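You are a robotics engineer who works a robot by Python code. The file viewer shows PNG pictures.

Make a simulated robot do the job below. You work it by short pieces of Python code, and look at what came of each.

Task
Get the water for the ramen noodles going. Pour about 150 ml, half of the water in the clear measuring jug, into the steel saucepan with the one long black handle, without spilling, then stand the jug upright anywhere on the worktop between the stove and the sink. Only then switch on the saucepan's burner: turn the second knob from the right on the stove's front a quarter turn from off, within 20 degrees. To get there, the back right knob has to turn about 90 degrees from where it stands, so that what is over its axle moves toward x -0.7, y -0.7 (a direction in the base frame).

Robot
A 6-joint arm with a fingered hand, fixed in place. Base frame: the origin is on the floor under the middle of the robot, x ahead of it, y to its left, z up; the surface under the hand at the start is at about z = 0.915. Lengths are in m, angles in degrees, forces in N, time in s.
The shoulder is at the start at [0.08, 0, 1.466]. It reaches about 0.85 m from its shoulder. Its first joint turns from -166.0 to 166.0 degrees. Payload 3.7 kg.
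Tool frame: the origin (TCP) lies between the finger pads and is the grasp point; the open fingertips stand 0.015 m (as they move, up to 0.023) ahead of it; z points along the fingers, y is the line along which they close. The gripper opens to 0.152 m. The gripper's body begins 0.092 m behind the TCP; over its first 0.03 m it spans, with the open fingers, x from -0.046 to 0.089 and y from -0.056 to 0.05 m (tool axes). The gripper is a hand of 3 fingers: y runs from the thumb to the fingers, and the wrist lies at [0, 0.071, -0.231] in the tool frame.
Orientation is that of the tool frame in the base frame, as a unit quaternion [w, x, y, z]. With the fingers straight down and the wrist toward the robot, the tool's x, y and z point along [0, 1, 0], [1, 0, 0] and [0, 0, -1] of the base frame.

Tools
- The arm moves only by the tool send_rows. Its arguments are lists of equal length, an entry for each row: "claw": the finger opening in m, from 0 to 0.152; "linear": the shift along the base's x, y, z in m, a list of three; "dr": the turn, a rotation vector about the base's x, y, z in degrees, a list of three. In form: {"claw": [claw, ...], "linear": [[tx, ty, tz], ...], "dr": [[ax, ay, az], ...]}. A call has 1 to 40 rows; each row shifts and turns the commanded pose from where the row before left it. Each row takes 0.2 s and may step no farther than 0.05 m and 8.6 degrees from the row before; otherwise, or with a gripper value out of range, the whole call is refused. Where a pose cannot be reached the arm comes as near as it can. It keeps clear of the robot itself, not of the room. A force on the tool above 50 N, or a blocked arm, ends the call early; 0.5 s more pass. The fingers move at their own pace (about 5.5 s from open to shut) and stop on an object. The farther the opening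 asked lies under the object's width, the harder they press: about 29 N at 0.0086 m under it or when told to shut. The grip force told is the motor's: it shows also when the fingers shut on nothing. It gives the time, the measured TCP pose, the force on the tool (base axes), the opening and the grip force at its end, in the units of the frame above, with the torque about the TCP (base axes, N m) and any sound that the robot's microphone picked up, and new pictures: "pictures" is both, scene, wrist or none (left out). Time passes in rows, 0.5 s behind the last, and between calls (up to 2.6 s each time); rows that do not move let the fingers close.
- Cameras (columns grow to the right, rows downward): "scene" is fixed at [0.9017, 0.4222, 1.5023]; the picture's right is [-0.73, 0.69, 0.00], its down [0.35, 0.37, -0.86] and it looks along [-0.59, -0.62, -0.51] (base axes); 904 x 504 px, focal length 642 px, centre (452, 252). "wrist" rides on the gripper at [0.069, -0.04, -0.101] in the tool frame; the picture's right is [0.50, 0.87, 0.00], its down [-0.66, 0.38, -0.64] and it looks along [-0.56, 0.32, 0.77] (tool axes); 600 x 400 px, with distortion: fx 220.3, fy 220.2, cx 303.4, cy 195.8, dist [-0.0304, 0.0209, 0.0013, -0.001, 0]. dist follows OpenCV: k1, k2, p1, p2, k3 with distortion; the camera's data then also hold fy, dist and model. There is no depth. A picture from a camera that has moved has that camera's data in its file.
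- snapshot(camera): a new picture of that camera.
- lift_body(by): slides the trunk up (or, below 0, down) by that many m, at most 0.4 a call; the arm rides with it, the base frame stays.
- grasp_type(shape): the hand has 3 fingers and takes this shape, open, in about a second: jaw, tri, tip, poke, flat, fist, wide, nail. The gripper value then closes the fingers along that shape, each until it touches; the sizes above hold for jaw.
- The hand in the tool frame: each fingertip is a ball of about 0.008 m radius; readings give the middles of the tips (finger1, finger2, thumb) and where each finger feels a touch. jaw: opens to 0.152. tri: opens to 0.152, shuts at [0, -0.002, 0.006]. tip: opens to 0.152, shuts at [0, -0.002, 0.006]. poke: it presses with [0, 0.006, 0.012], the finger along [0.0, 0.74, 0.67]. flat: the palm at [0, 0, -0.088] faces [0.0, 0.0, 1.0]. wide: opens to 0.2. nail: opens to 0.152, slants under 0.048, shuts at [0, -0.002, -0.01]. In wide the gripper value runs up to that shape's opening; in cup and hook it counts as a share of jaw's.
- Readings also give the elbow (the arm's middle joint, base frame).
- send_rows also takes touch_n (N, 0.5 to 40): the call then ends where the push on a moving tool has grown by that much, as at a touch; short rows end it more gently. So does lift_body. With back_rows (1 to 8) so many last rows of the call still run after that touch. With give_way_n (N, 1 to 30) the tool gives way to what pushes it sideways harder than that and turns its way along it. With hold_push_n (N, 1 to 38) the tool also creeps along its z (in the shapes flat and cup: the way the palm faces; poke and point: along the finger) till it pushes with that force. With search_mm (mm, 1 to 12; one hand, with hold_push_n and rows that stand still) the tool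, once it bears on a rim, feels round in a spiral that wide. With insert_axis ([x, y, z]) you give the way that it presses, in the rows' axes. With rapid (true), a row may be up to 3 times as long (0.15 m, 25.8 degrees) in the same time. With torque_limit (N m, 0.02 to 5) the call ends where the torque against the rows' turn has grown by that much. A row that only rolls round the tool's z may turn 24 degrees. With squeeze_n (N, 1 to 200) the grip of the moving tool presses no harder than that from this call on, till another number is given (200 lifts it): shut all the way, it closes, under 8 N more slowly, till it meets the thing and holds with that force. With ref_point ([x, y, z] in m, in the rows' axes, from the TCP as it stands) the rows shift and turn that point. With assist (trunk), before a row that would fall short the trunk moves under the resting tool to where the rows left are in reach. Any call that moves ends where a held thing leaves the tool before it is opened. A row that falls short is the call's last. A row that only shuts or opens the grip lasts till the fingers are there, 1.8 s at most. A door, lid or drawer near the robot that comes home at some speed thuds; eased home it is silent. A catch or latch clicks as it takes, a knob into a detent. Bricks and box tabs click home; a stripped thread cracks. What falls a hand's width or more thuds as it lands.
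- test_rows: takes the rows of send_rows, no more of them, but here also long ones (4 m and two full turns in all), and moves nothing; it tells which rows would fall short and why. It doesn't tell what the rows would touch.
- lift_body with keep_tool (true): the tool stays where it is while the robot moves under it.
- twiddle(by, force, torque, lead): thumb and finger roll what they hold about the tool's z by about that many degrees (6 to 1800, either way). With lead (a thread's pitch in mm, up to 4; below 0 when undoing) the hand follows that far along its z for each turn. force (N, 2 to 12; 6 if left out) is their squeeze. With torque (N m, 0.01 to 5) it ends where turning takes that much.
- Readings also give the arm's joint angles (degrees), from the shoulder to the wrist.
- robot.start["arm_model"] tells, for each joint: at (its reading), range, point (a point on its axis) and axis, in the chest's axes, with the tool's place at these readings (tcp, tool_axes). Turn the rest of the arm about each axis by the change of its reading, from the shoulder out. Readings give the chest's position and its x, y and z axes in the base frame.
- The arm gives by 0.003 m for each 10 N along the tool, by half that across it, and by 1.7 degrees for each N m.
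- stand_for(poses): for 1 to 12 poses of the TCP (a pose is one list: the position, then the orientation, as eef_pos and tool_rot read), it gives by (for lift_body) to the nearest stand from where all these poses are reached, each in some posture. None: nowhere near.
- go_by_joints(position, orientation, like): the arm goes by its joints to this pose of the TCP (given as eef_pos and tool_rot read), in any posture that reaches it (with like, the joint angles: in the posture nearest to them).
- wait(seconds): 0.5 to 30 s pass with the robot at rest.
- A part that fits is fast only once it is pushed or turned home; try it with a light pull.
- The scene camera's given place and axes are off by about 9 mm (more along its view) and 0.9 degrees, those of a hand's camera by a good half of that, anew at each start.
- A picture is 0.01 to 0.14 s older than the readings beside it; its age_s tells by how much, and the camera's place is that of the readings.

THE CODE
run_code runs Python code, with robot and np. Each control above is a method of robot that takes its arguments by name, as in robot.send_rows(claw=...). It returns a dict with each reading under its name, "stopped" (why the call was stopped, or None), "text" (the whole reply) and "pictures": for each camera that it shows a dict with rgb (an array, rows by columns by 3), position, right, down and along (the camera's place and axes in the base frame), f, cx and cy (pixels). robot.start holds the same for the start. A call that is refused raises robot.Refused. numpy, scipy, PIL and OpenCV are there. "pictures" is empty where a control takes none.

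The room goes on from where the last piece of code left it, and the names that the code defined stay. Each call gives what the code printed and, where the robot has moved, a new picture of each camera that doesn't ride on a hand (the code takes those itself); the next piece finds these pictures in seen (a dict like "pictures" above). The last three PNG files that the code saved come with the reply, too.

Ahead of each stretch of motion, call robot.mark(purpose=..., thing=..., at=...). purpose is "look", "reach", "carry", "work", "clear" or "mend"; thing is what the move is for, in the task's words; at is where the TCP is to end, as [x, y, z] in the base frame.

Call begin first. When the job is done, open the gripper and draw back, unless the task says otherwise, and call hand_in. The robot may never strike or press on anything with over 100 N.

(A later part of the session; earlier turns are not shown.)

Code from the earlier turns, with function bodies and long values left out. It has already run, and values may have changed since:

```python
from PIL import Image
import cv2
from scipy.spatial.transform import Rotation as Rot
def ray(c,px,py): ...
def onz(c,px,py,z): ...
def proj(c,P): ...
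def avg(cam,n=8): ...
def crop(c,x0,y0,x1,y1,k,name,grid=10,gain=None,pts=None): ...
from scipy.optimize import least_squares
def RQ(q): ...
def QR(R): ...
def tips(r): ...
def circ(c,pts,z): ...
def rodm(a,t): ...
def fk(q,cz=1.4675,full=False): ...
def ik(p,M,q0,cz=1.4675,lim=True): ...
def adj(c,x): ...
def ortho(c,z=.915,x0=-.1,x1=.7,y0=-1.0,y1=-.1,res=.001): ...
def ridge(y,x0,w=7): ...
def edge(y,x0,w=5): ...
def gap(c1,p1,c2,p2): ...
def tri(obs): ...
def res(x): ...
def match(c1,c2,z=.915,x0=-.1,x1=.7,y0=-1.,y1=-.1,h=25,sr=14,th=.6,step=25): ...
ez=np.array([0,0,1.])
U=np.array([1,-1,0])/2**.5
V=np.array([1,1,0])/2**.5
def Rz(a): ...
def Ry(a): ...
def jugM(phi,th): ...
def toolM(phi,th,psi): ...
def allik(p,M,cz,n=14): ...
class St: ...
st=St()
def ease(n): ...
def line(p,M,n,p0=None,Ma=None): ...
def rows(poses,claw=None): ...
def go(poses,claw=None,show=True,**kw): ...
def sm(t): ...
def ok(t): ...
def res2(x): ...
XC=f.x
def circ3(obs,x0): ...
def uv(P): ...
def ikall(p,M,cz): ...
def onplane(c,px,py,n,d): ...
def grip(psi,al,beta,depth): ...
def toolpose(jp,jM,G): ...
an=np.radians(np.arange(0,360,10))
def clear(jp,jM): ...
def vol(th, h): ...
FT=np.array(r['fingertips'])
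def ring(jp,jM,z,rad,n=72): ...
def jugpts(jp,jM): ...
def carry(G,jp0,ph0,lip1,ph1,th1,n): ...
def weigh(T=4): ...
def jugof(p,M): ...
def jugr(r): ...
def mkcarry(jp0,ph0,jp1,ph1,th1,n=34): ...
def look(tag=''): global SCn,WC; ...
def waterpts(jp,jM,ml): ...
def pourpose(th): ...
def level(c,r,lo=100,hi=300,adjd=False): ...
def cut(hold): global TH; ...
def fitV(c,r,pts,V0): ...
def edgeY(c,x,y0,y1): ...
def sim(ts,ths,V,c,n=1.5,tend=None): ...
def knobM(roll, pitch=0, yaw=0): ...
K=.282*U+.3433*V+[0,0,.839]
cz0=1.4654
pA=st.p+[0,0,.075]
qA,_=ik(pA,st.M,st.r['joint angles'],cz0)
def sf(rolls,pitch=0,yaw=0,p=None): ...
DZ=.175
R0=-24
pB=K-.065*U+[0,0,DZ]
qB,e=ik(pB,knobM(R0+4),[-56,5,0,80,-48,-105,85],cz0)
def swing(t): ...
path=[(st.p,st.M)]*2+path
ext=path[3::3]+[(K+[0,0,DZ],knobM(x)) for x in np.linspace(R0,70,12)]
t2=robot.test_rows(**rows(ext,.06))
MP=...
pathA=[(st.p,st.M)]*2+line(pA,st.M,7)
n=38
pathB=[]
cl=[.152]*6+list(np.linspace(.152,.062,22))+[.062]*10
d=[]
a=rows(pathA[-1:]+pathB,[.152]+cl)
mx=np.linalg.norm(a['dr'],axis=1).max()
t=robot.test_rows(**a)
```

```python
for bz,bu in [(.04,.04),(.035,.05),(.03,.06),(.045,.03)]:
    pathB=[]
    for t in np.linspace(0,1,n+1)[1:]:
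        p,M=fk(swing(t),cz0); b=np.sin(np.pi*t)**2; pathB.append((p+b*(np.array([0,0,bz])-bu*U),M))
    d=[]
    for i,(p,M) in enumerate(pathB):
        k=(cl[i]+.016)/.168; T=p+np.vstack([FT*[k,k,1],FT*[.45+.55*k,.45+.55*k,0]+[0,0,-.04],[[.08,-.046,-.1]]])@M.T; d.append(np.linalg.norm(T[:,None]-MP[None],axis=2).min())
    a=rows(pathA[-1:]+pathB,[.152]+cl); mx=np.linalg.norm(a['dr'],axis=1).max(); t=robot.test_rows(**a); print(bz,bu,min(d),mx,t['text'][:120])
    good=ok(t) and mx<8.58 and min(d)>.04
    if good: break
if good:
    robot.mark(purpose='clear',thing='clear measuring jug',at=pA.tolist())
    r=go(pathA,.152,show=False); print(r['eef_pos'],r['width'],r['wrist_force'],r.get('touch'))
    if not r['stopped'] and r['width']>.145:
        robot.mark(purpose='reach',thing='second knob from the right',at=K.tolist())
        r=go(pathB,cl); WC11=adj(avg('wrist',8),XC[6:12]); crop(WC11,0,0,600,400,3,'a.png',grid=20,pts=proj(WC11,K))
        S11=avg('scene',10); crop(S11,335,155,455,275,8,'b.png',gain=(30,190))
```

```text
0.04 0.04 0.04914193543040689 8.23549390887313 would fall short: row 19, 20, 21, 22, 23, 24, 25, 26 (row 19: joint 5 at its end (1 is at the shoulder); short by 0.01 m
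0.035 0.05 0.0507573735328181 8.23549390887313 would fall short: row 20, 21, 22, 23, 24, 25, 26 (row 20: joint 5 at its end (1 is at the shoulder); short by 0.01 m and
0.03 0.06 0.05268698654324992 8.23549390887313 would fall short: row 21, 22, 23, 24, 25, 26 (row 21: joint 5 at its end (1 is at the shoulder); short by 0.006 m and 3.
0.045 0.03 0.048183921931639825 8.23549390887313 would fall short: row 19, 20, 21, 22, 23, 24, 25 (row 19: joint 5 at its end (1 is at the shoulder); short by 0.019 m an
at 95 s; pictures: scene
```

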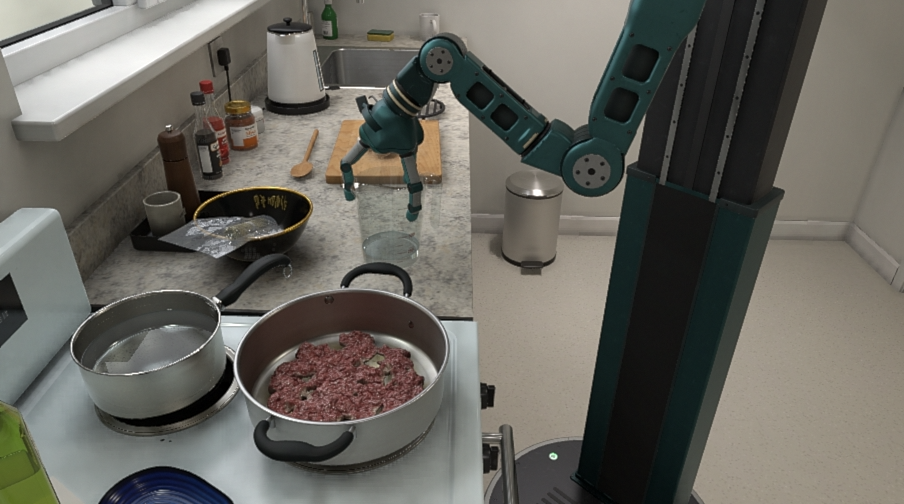

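```python
for b5,b3 in [(5,4),(8,5),(10,7),(4,9)]:
    pathB=[]
    for t in np.linspace(0,1,n+1)[1:]:
        b=np.sin(np.pi*t**1.3)**2; pathB.append(fk(swing(t)+b*np.array([0,0,0,b3,0,b5,0]),cz0))
    d=[]
    for i,(p,M) in enumerate(pathB):
        k=(cl[i]+.016)/.168; T=p+np.vstack([FT*[k,k,1],FT*[.45+.55*k,.45+.55*k,0]+[0,0,-.04],[[.08,-.046,-.1]]])@M.T; d.append(np.linalg.norm(T[:,None]-MP[None],axis=2).min())
    a=rows(pathA[-1:]+pathB,[.152]+cl); mx=np.linalg.norm(a['dr'],axis=1).max(); t=robot.test_rows(**a); print(b5,b3,min(d),mx,t['text'][:120])
    good=ok(t) and mx<8.58 and min(d)>.045
    if good: break
if good:
    robot.mark(purpose='clear',thing='clear measuring jug',at=pA.tolist())
    r=go(pathA,.152,show=False); print(r['eef_pos'],r['width'],r['wrist_force'],r.get('touch'))
    if not r['stopped'] and r['width']>.145:
        robot.mark(purpose='reach',thing='second knob from the right',at=K.tolist())
        r=go(pathB,cl); WC11=adj(avg('wrist',8),XC[6:12]); crop(WC11,0,0,600,400,3,'a.png',grid=20,pts=proj(WC11,K))
        S11=avg('scene',10); crop(S11,335,155,455,275,8,'b.png',gain=(30,190))
```

```text
5 4 0.016368247548254843 8.171685048588287 every row is in reach
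fingertips at the last pose, as now bent (base frame): [[0.445, 0.128, 1.025], [0.373, 0.055, 1.06
8 5 0.01859791341027894 8.172932962651137 every row is in reach
fingertips at the last pose, as now bent (base frame): [[0.446, 0.128, 1.025], [0.373, 0.055, 1.06
10 7 0.02835796234014992 8.162789959042346 every row is in reach
fingertips at the last pose, as now bent (base frame): [[0.446, 0.128, 1.025], [0.373, 0.055, 1.06
4 9 0.03286401917825214 8.079847967273652 every row is in reach
fingertips at the last pose, as now bent (base frame): [[0.445, 0.128, 1.025], [0.373, 0.055, 1.06
at 95 s; pictures: scene
```

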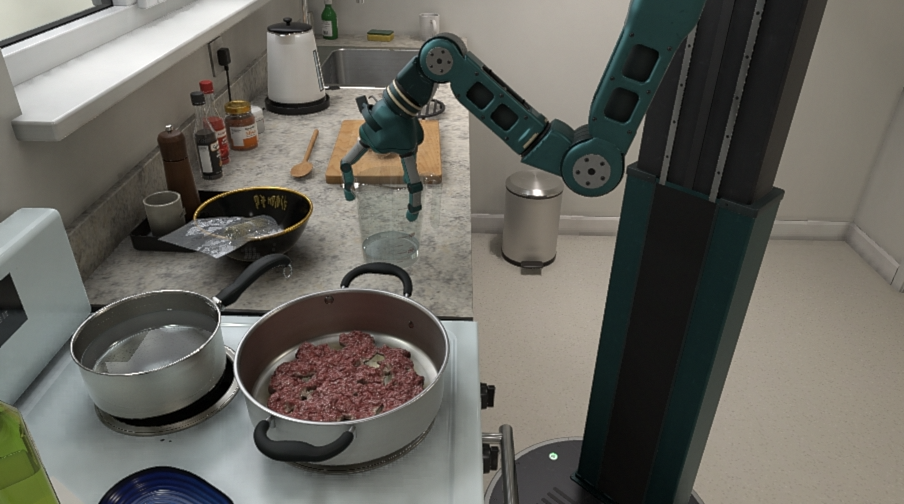

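```python
for b5,b3 in [(4,13),(4,15),(6,17)]:
    pathB=[]
    for t in np.linspace(0,1,n+1)[1:]:
        b=np.sin(np.pi*t**1.4)**2; pathB.append(fk(swing(t)+b*np.array([0,0,0,b3,0,b5,0]),cz0))
    d=[]
    for i,(p,M) in enumerate(pathB):
        k=(cl[i]+.016)/.168; T=p+np.vstack([FT*[k,k,1],FT*[.45+.55*k,.45+.55*k,0]+[0,0,-.04],[[.08,-.046,-.1]]])@M.T; d.append(np.linalg.norm(T[:,None]-MP[None],axis=2).min())
    a=rows(pathA[-1:]+pathB,[.152]+cl); mx=np.linalg.norm(a['dr'],axis=1).max(); t=robot.test_rows(**a); print(b5,b3,min(d),mx,t['text'][:120])
    good=ok(t) and mx<8.58 and min(d)>.045
    if good: break
if good:
    robot.mark(purpose='clear',thing='clear measuring jug',at=pA.tolist())
    r=go(pathA,.152,show=False); print(r['eef_pos'],r['width'],r['wrist_force'],r.get('touch'))
    if not r['stopped'] and r['width']>.145:
        robot.mark(purpose='reach',thing='second knob from the right',at=K.tolist())
        r=go(pathB,cl); WC11=adj(avg('wrist',8),XC[6:12]); crop(WC11,0,0,600,400,3,'a.png',grid=20,pts=proj(WC11,K))
        S11=avg('scene',10); crop(S11,335,155,455,275,8,'b.png',gain=(30,190))
```

```text
4 13 0.047454401073580114 7.937406685594631 every row is in reach
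fingertips at the last pose, as now bent (base frame): [[0.446, 0.128, 1.025], [0.373, 0.055, 1.06
[0.2926, -0.3317, 1.1143] 0.1504 [-0.2, 0.1, 0.1] None
t: 106.7
eef_pos: [0.3979, 0.0887, 1.0148]
tool_rot: [0.691, 0.598, 0.376, 0.154]
wrist_force: [0.2, 0.3, 0.4]
torque: [-0.05, 0.02, 0.0]
width: 0.0617
grasp_force: 0.1
shape: jaw
fingertips: [[0.0348, 0.0204, 0.0063], [-0.0344, 0.0204, 0.006], [0.0, -0.0385, 0.006]]
joint angles: [-57.5, 4.2, 0.0, 82.8, -48.4, -110.4, 85.5]
elbow: [0.1131, 0.0494, 1.1289]
joints allow a turn about the tool's z of: [90.0, -10.0]
trunk travel left (down, up): [-0.827, 0.013]
chest position: [0.0013, -0.0001, 1.4648]
chest axes: [[1.0, 0.0, -0.0001], [0.0, 1.0, -0.0002], [0.0001, 0.0002, 1.0]]
err [ 0.0017 -0.0006  0.0008] [ 0.1948 -0.3758 -0.2755]
at 107 s; pictures: scene, a.png, b.png
```

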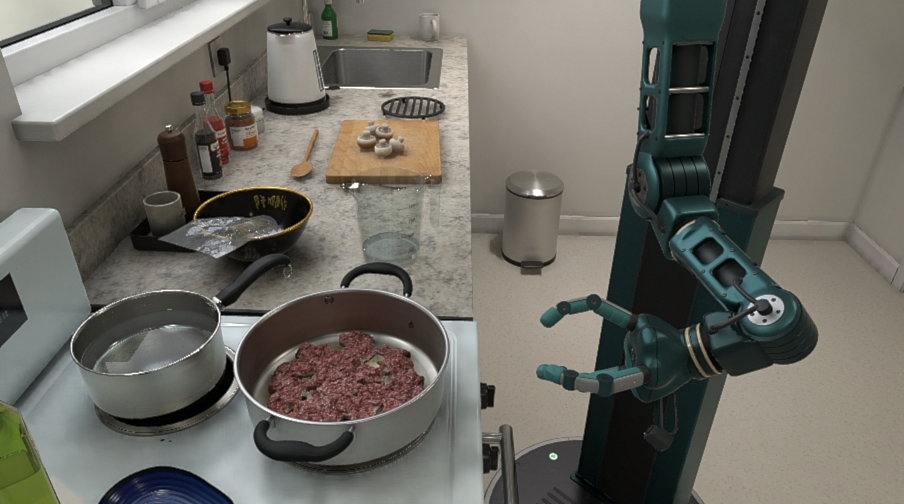

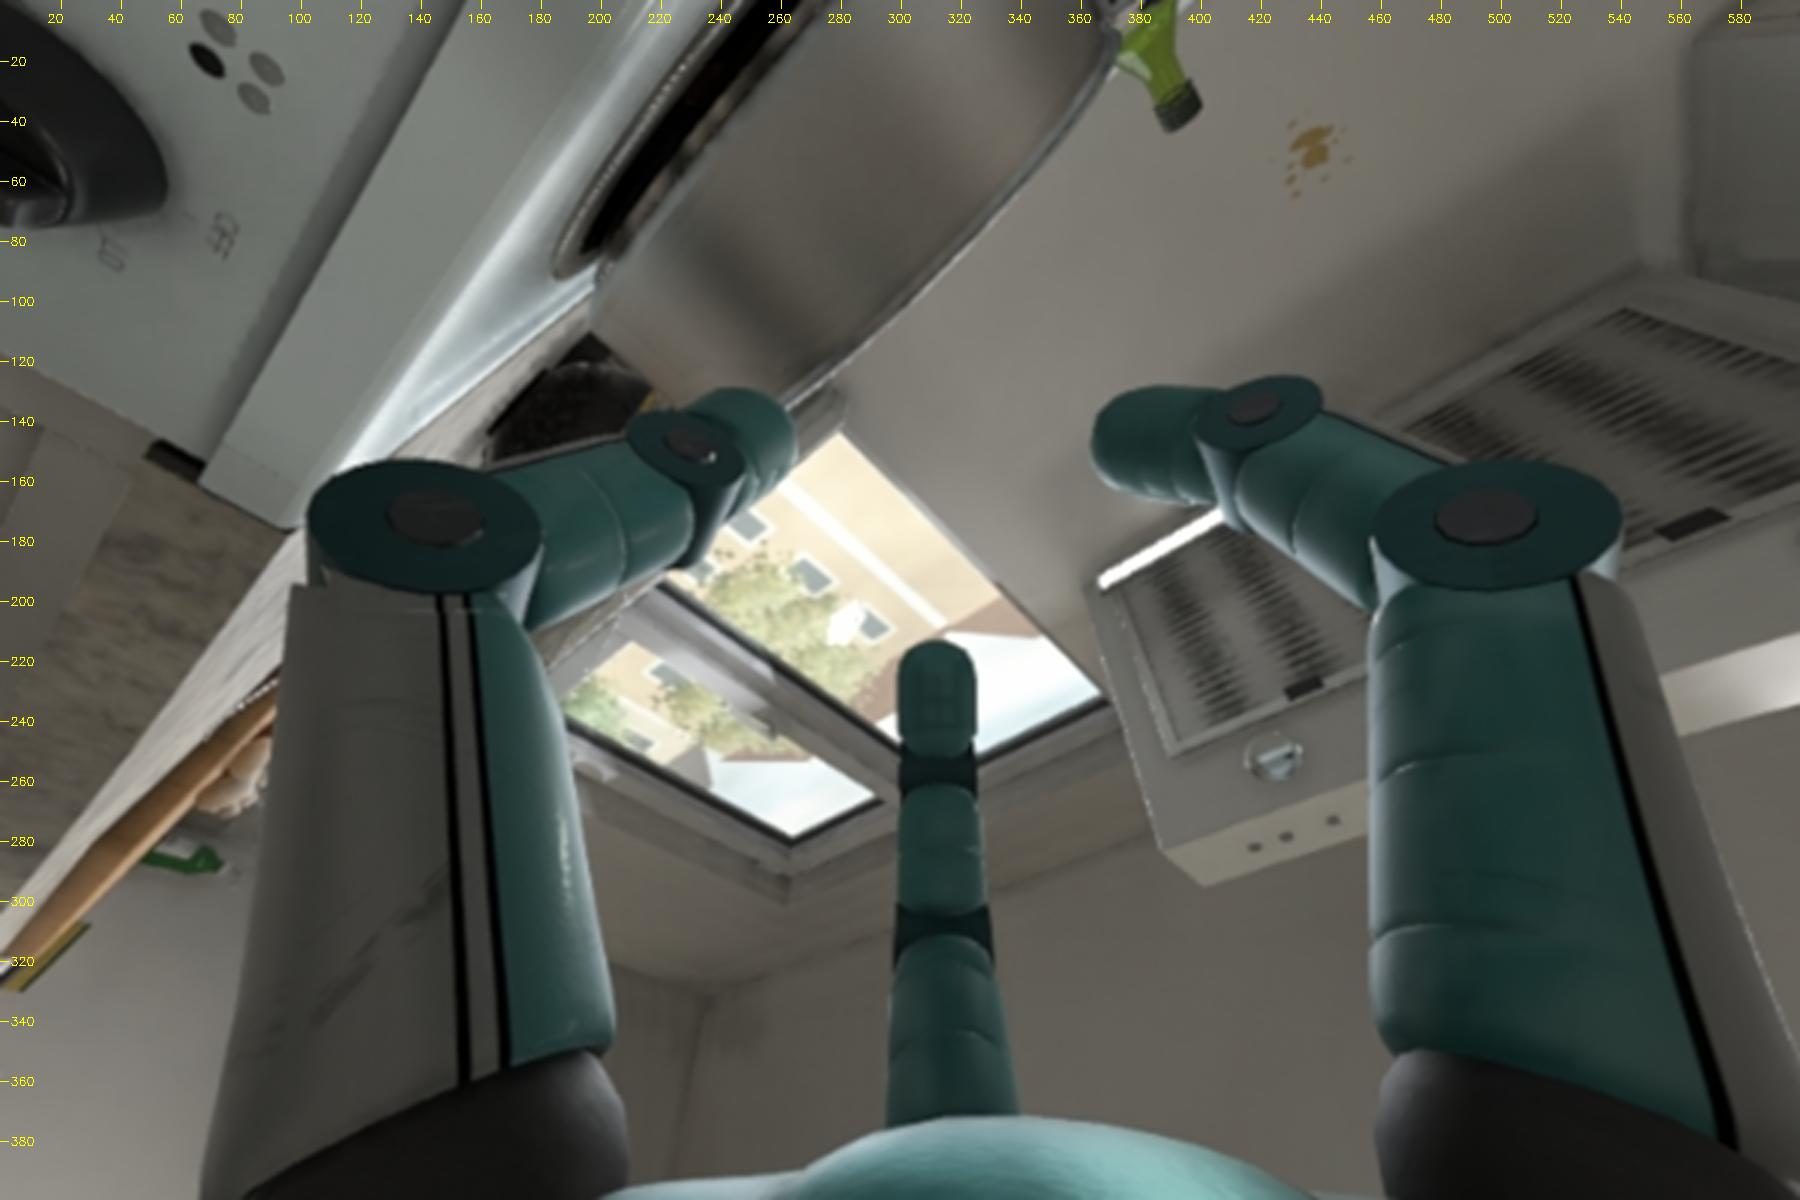

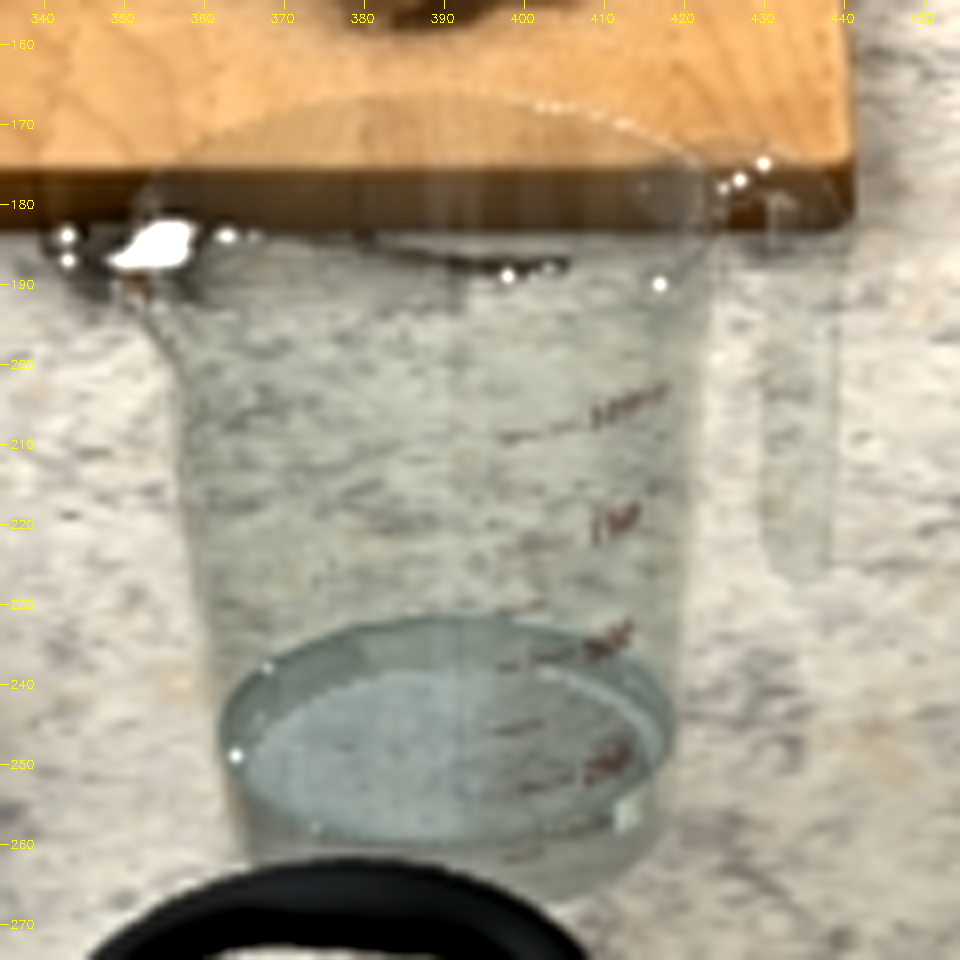

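```python
robot.mark(purpose='reach',thing='second knob from the right',at=K.tolist())
r=robot.lift_body(by=-DZ); print(r['text']); st.p=st.p-[0,0,DZ]; st.r=r; r12=r
WC12=adj(avg('wrist',10),XC[6:12]); SC12=adj(avg('scene',8),XC[:6])
crop(WC12,0,0,600,400,3,'a.png',grid=20,pts=proj(WC12,K))
crop(SC12,460,370,640,504,7,'b.png',gain=(0,180),pts=proj(SC12,np.vstack([tips(r),K])))
k=proj(WC12,K)[0].astype(int); crop(WC12,k[0]-80,max(k[1]-70,0),k[0]+80,k[1]+70,8,'c.png',gain=(0,150),pts=proj(WC12,K))
```

```text
t: 109.3
eef_pos: [0.3962, 0.0894, 0.8404]
tool_rot: [0.691, 0.597, 0.378, 0.155]
wrist_force: [1.0, -0.5, 0.1]
torque: [0.0, -0.04, 0.02]
width: 0.0617
grasp_force: 0.1
shape: jaw
fingertips: [[0.0348, 0.0204, 0.0063], [-0.0344, 0.0204, 0.006], [0.0, -0.0385, 0.006]]
joint angles: [-57.6, 4.2, 0.0, 83.1, -48.4, -110.6, 85.4]
elbow: [0.1121, 0.0517, 0.9554]
trunk travel left (down, up): [-0.652, 0.188]
chest position: [-0.0003, -0.0001, 1.2913]
chest axes: [[1.0, 0.0, 0.0001], [0.0, 1.0, 0.0], [-0.0001, 0.0, 1.0]]
at 109 s; pictures: scene, a.png, b.png, c.png
```

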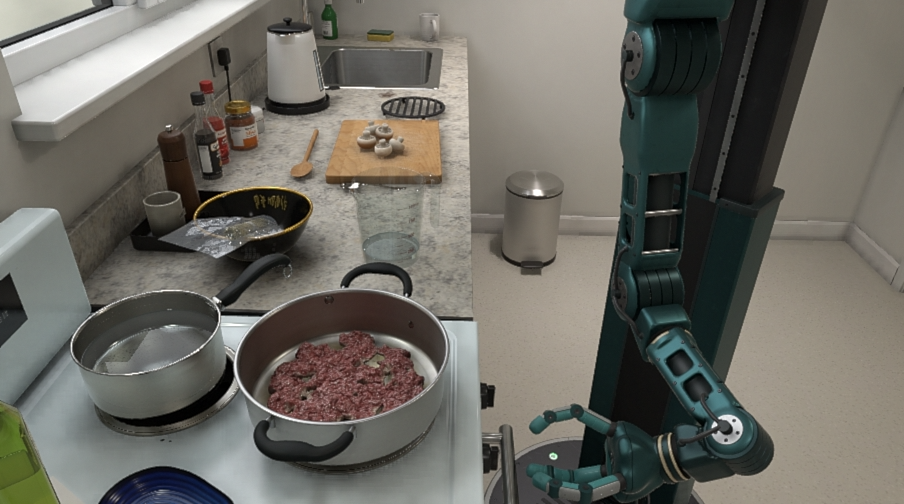

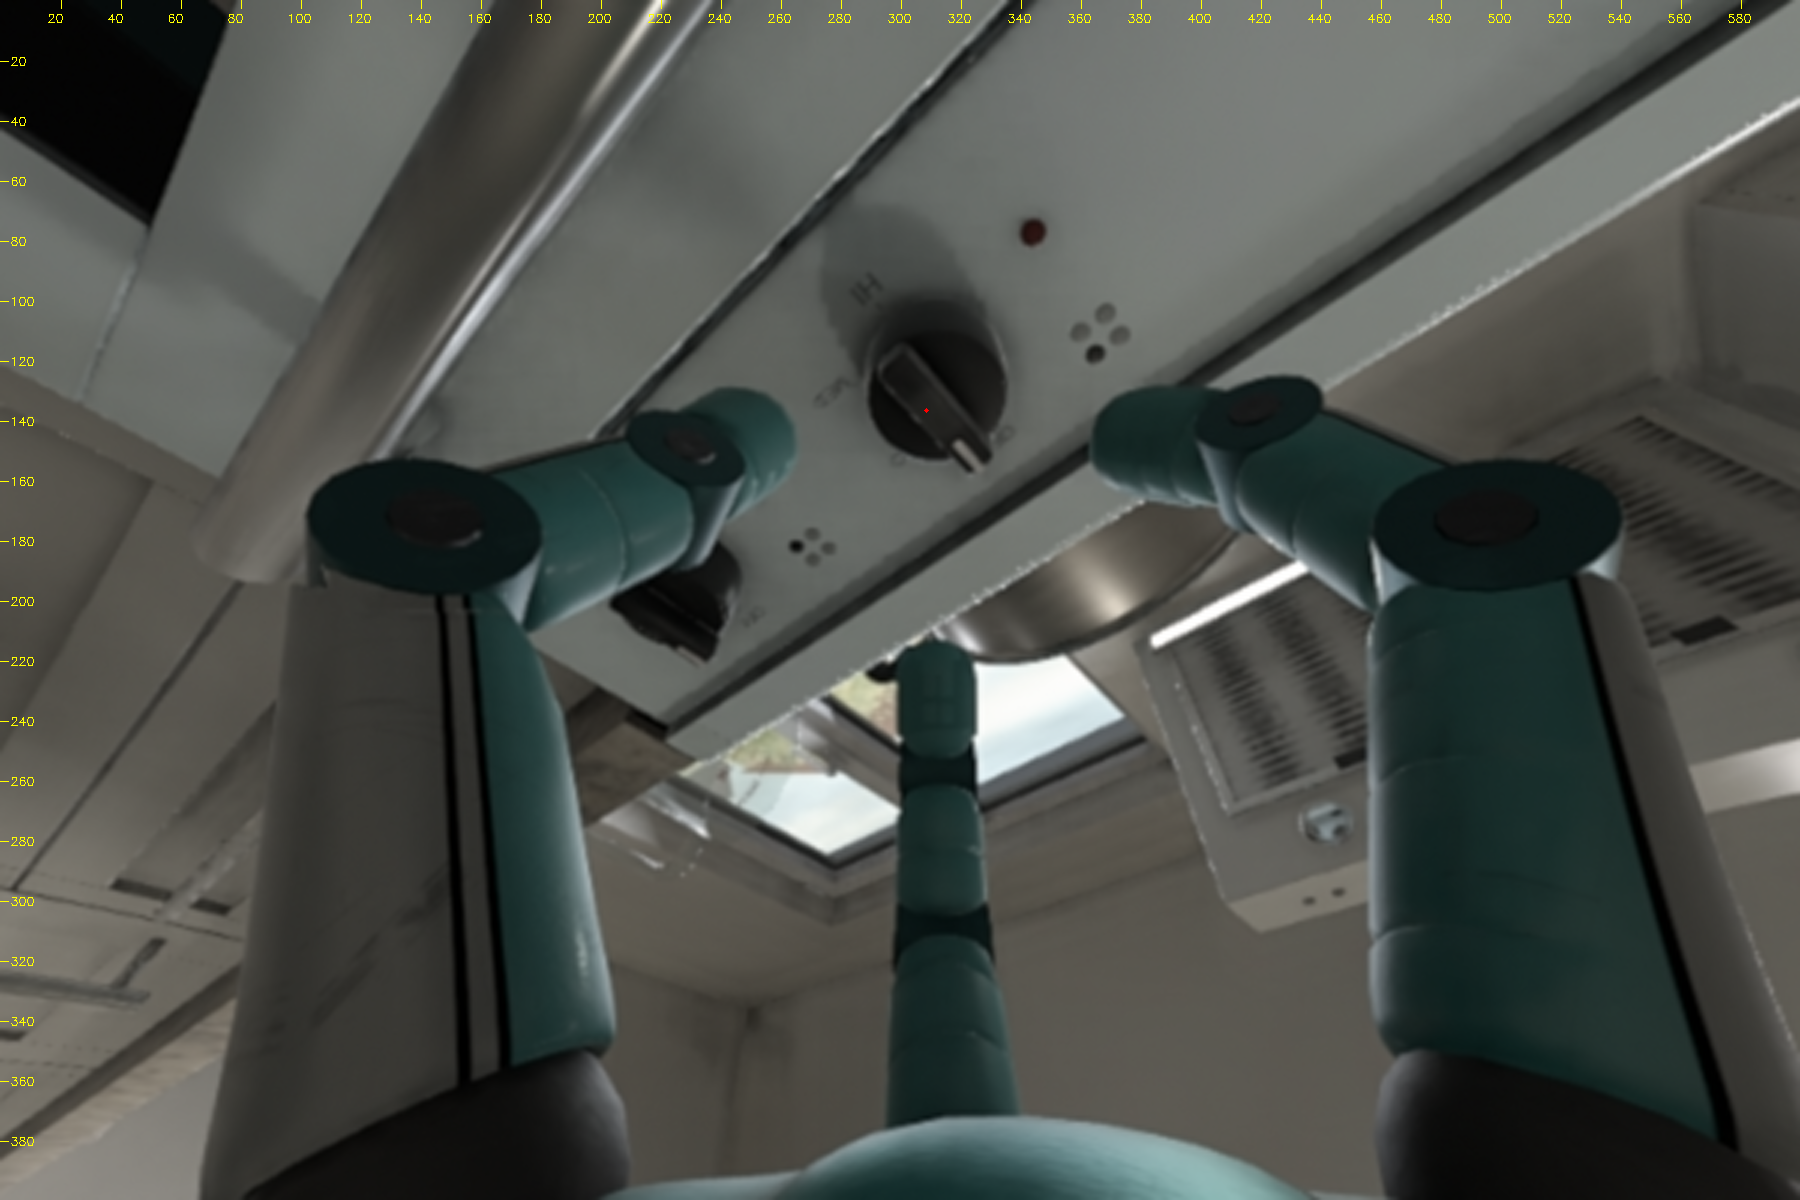

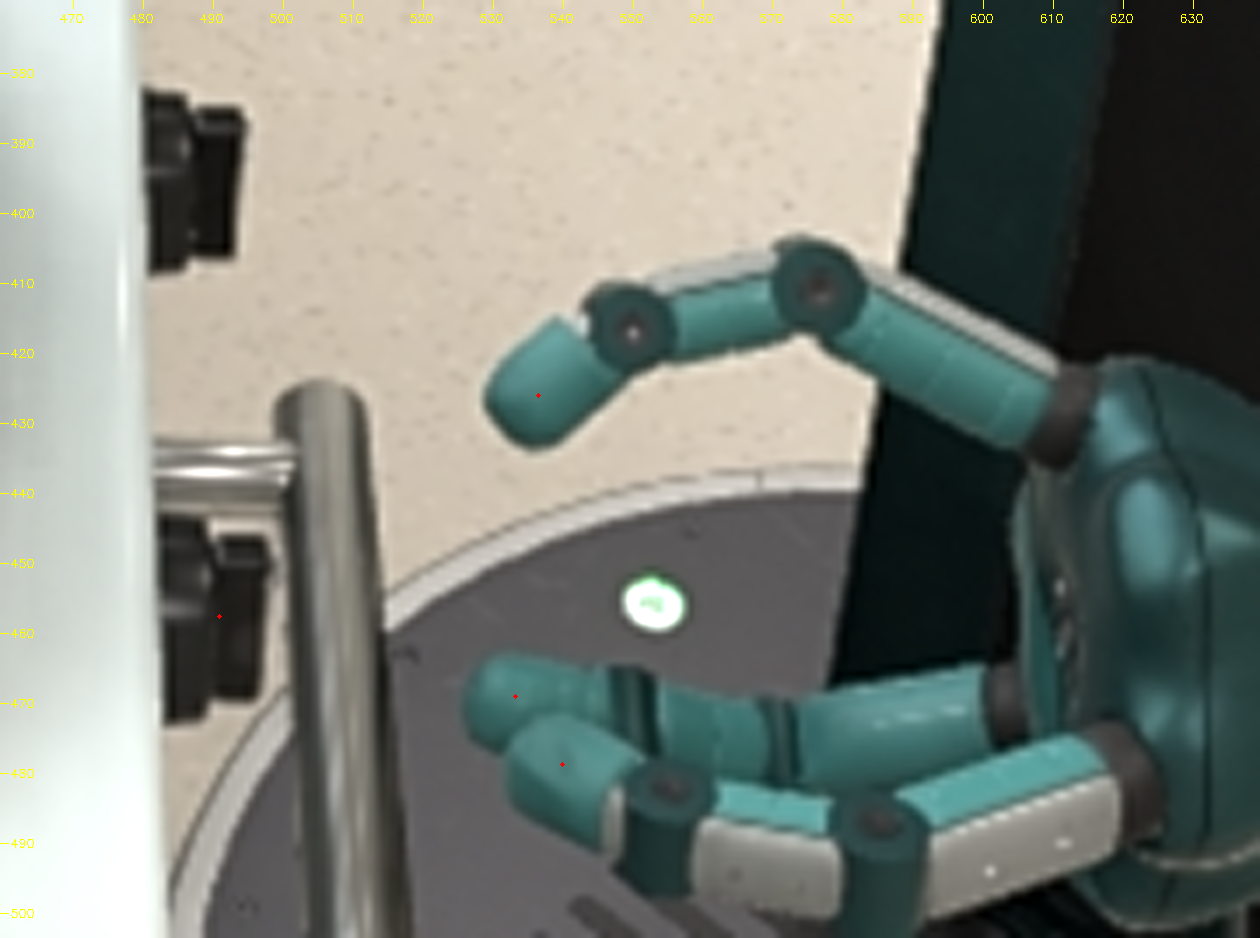

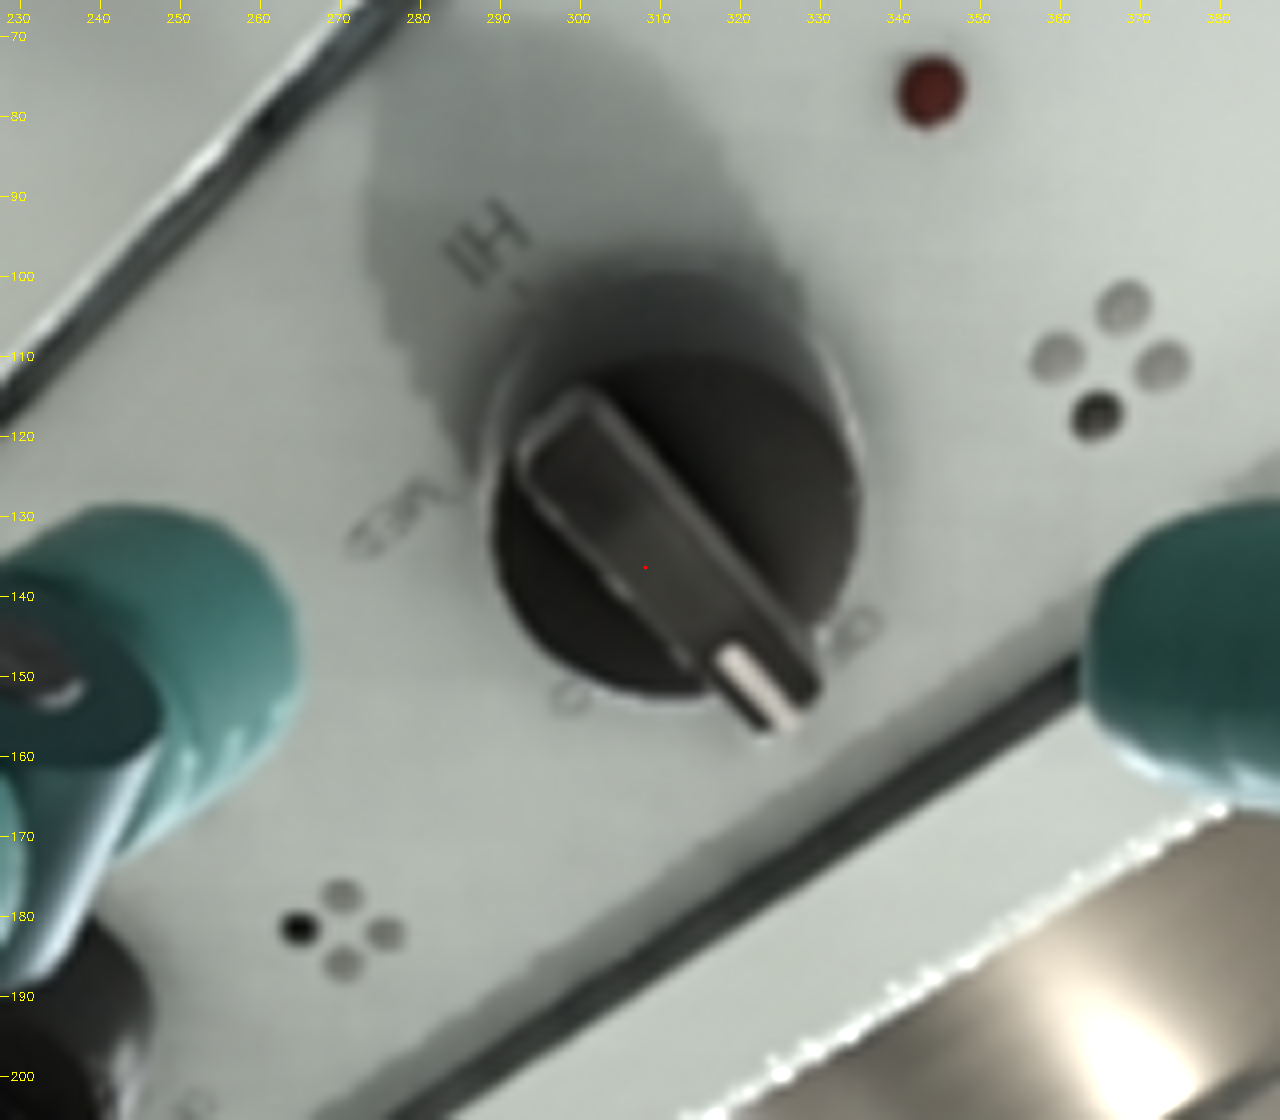

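```python
for a,b in [((69,20),(264.7,181.6)),((88.5,22.5),(275.6,182.2)),((84.5,32.3),(270.4,186))]:
    print('panel',uv(tri([(WC11,a),(WC12,b)])),gap(WC11,a,WC12,b))
kc=[(288.8,131),(291,141),(298,149),(310,152.6),(332,139),(334.8,128),(331,118),(322,111.5),(312,109.5)]
for uu in (.283,.286):
    P=np.array([uv(onplane(WC12,*q,U,uu))[1:] for q in kc]); f=least_squares(lambda x:np.linalg.norm(P-x[:2],axis=1)-x[2],[.34,.84,.02]); print(uu,f.x,np.abs(f.fun).max())
print('bar',[uv(onplane(WC12,*q,U,.2742)) for q in [(292,123),(301,114),(330,151.5),(323,158.5)]])
# oven handle: axis from the two views
for q in [(190,0),(150,60),(110,130)]: print('handle',uv(onplane(WC12,*q,U,.25)))
for q in [(236,0),(170,85)]: print('handle top edge',uv(onplane(WC12,*q,U,.25)))
```

```text
panel [0.3072 0.2683 0.8579] -0.0006899887691081833
panel [0.3071 0.2766 0.8658] -0.0006708950827540958
panel [0.3071 0.2687 0.8658] -0.0008039086772298978
0.283 [0.3472 0.8384 0.0179] 0.0005395704343730684
0.286 [0.3464 0.8395 0.0182] 0.0005495105573410583
bar [array([0.2742, 0.3433, 0.8206]), array([0.2742, 0.3524, 0.8199]), array([0.2742, 0.3505, 0.8569]), array([0.2742, 0.3425, 0.8583])]
handle [0.25   0.3539 0.7434]
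handle [0.25   0.3177 0.7425]
handle [0.25   0.2618 0.7439]
handle top edge [0.25   0.3694 0.7564]
handle top edge [0.25   0.3144 0.755 ]
at 109 s; pictures: none, as the robot has not moved
```

```python
K=.286*U+.3468*V+[0,0,.8385]
path=line(K,knobM(R0),9); cl=list(np.linspace(.062,.054,4))+[.054]*5
turn=[(K,knobM(R0+92*a)) for a in ease(18)]
t=robot.test_rows(**rows(path+turn,.05)); print(t['text'])
if ok(t):
    robot.mark(purpose='reach',thing='second knob from the right',at=K.tolist())
    r=go(path+[path[-1]]*2,cl+[.025]*2,squeeze_n=20)
    WC13=adj(avg('wrist',6),XC[6:12]); crop(WC13,150,40,470,300,4,'a.png',gain=(0,170),grid=20); crop(avg('scene',4),460,370,640,504,6,'b.png',gain=(0,180))
```

```text
every row is in reach
fingertips at the last pose, as now bent (base frame): [[0.449, 0.034, 0.877], [0.431, 0.017, 0.814], [0.478, 0.064, 0.824]]
t: 112.6
eef_pos: [0.4476, 0.0421, 0.8396]
tool_rot: [0.697, 0.582, 0.397, 0.131]
wrist_force: [1.5, -3.0, 2.1]
mean force: [1.2, -1.99, 2.05]
torque: [0.01, -0.05, -0.01]
width: 0.0387
grasp_force: 19.6
shape: jaw
fingertips: [[0.0203, 0.0112, 0.0038], [-0.0219, 0.0127, 0.0053], [0.0002, -0.0238, 0.0043]]
touch: [[0.0151, 0.008, 0.0053], [-0.018, 0.0089, 0.0056], [-0.0011, -0.0189, 0.0051]]
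joint angles: [-45.0, 4.2, 0.0, 82.4, -52.1, -102.9, 74.3]
elbow: [0.1209, 0.0432, 0.949]
joints allow a turn about the tool's z of: [90.0, -20.0]
trunk travel left (down, up): [-0.652, 0.188]
chest position: [-0.0001, -0.0005, 1.2913]
chest axes: [[1.0, -0.0002, 0.0], [0.0002, 1.0, 0.0004], [0.0, -0.0004, 1.0]]
err [ 0.0001 -0.0009  0.0011] [-0.0251 -0.5133 -0.0553]
at 113 s; pictures: scene, a.png, b.png
```

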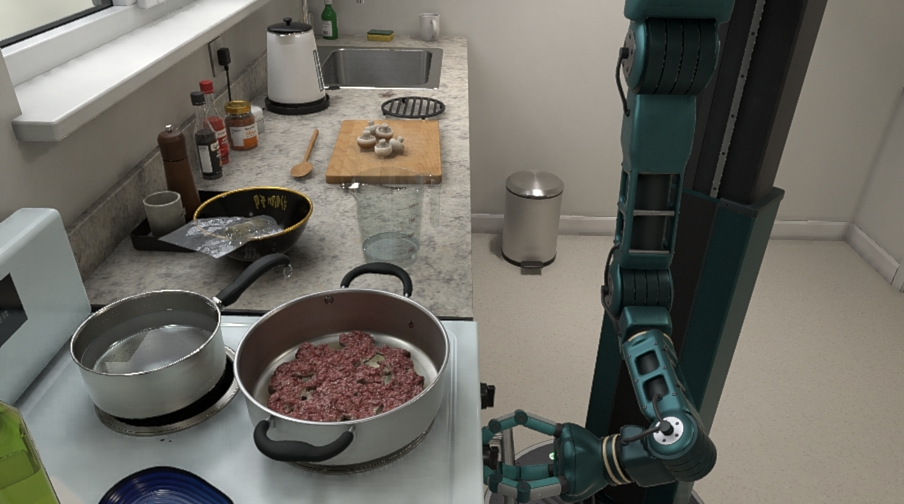

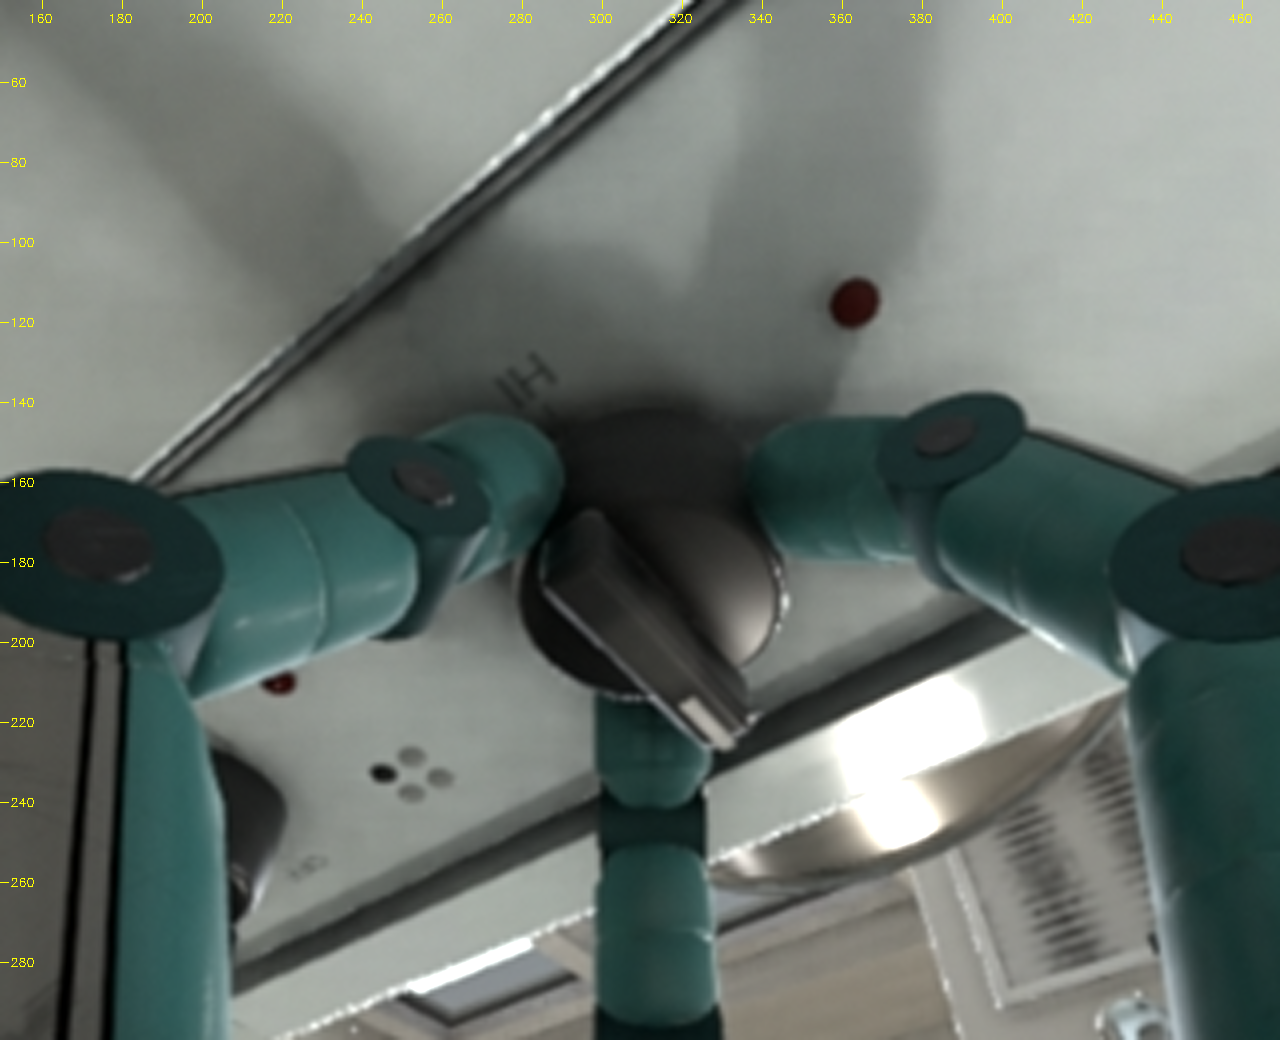

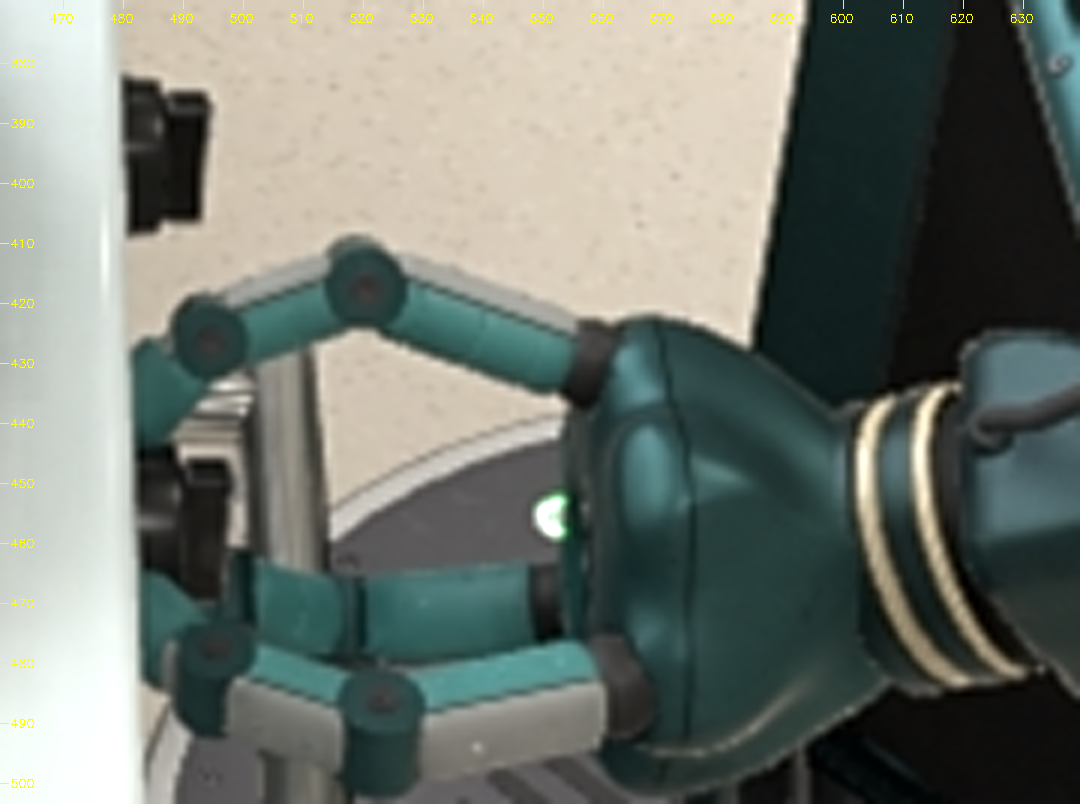

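```python
turn=[(K+np.array([0,0,.001])*min(1,3*a),knobM(R0+91*a)) for a in ease(18)]
robot.mark(purpose='work',thing='second knob from the right',at=turn[-1][0].tolist())
r=go(turn,.025,torque_limit=.6)
WC14=adj(avg('wrist',6),XC[6:12]); crop(WC14,150,40,470,300,4,'a.png',gain=(0,200),grid=20); crop(avg('scene',4),460,370,640,504,6,'b.png',gain=(0,180))
def front(c,uu,name,half=.06):
    Vv,Z=np.meshgrid(np.linspace(.3468+half,.3468-half,600),np.linspace(.839+half,.839-half,600))
    P=uu*U+Vv.reshape(-1,1)*V+Z.reshape(-1,1)*ez; px=proj(c,P).reshape(600,600,2).astype(np.float32)
    a=(cv2.remap(np.asarray(c['rgb'],np.float32),px[...,0],px[...,1],cv2.INTER_CUBIC)*1.5).clip(0,255).astype(np.uint8); a[300,::8]=(255,0,0); a[::8,300]=(255,0,0); return a
Image.fromarray(np.hstack([front(WC13,.2742,''),front(WC14,.2742,'')])).save('c.png')
```

```text
t: 116.7
eef_pos: [0.4485, 0.04, 0.842]
tool_rot: [0.396, 0.693, -0.138, 0.587]
wrist_force: [0.3, -6.4, 6.1]
torque: [-0.01, -0.01, -0.01]
width: 0.0388
grasp_force: 19.7
shape: jaw
fingertips: [[0.0204, 0.0117, 0.004], [-0.0219, 0.0127, 0.0053], [0.0002, -0.0238, 0.0043]]
touch: [[0.016, 0.0078, 0.005], [-0.018, 0.0103, 0.0058], [-0.0004, -0.0192, 0.0049]]
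joint angles: [-44.9, -10.0, 0.0, 89.9, -79.6, -51.5, 163.6]
elbow: [0.0614, -0.0176, 0.9506]
joints allow a turn about the tool's z of: [0.0, -110.0]
trunk travel left (down, up): [-0.652, 0.188]
chest position: [0.0005, -0.0013, 1.2904]
chest axes: [[1.0, 0.0, 0.0005], [0.0, 1.0, 0.0007], [-0.0005, -0.0007, 1.0]]
err [ 0.001  -0.003   0.0025] [ 0.0971 -0.2673 -0.2662]
at 117 s; pictures: scene, a.png, b.png, c.png
```

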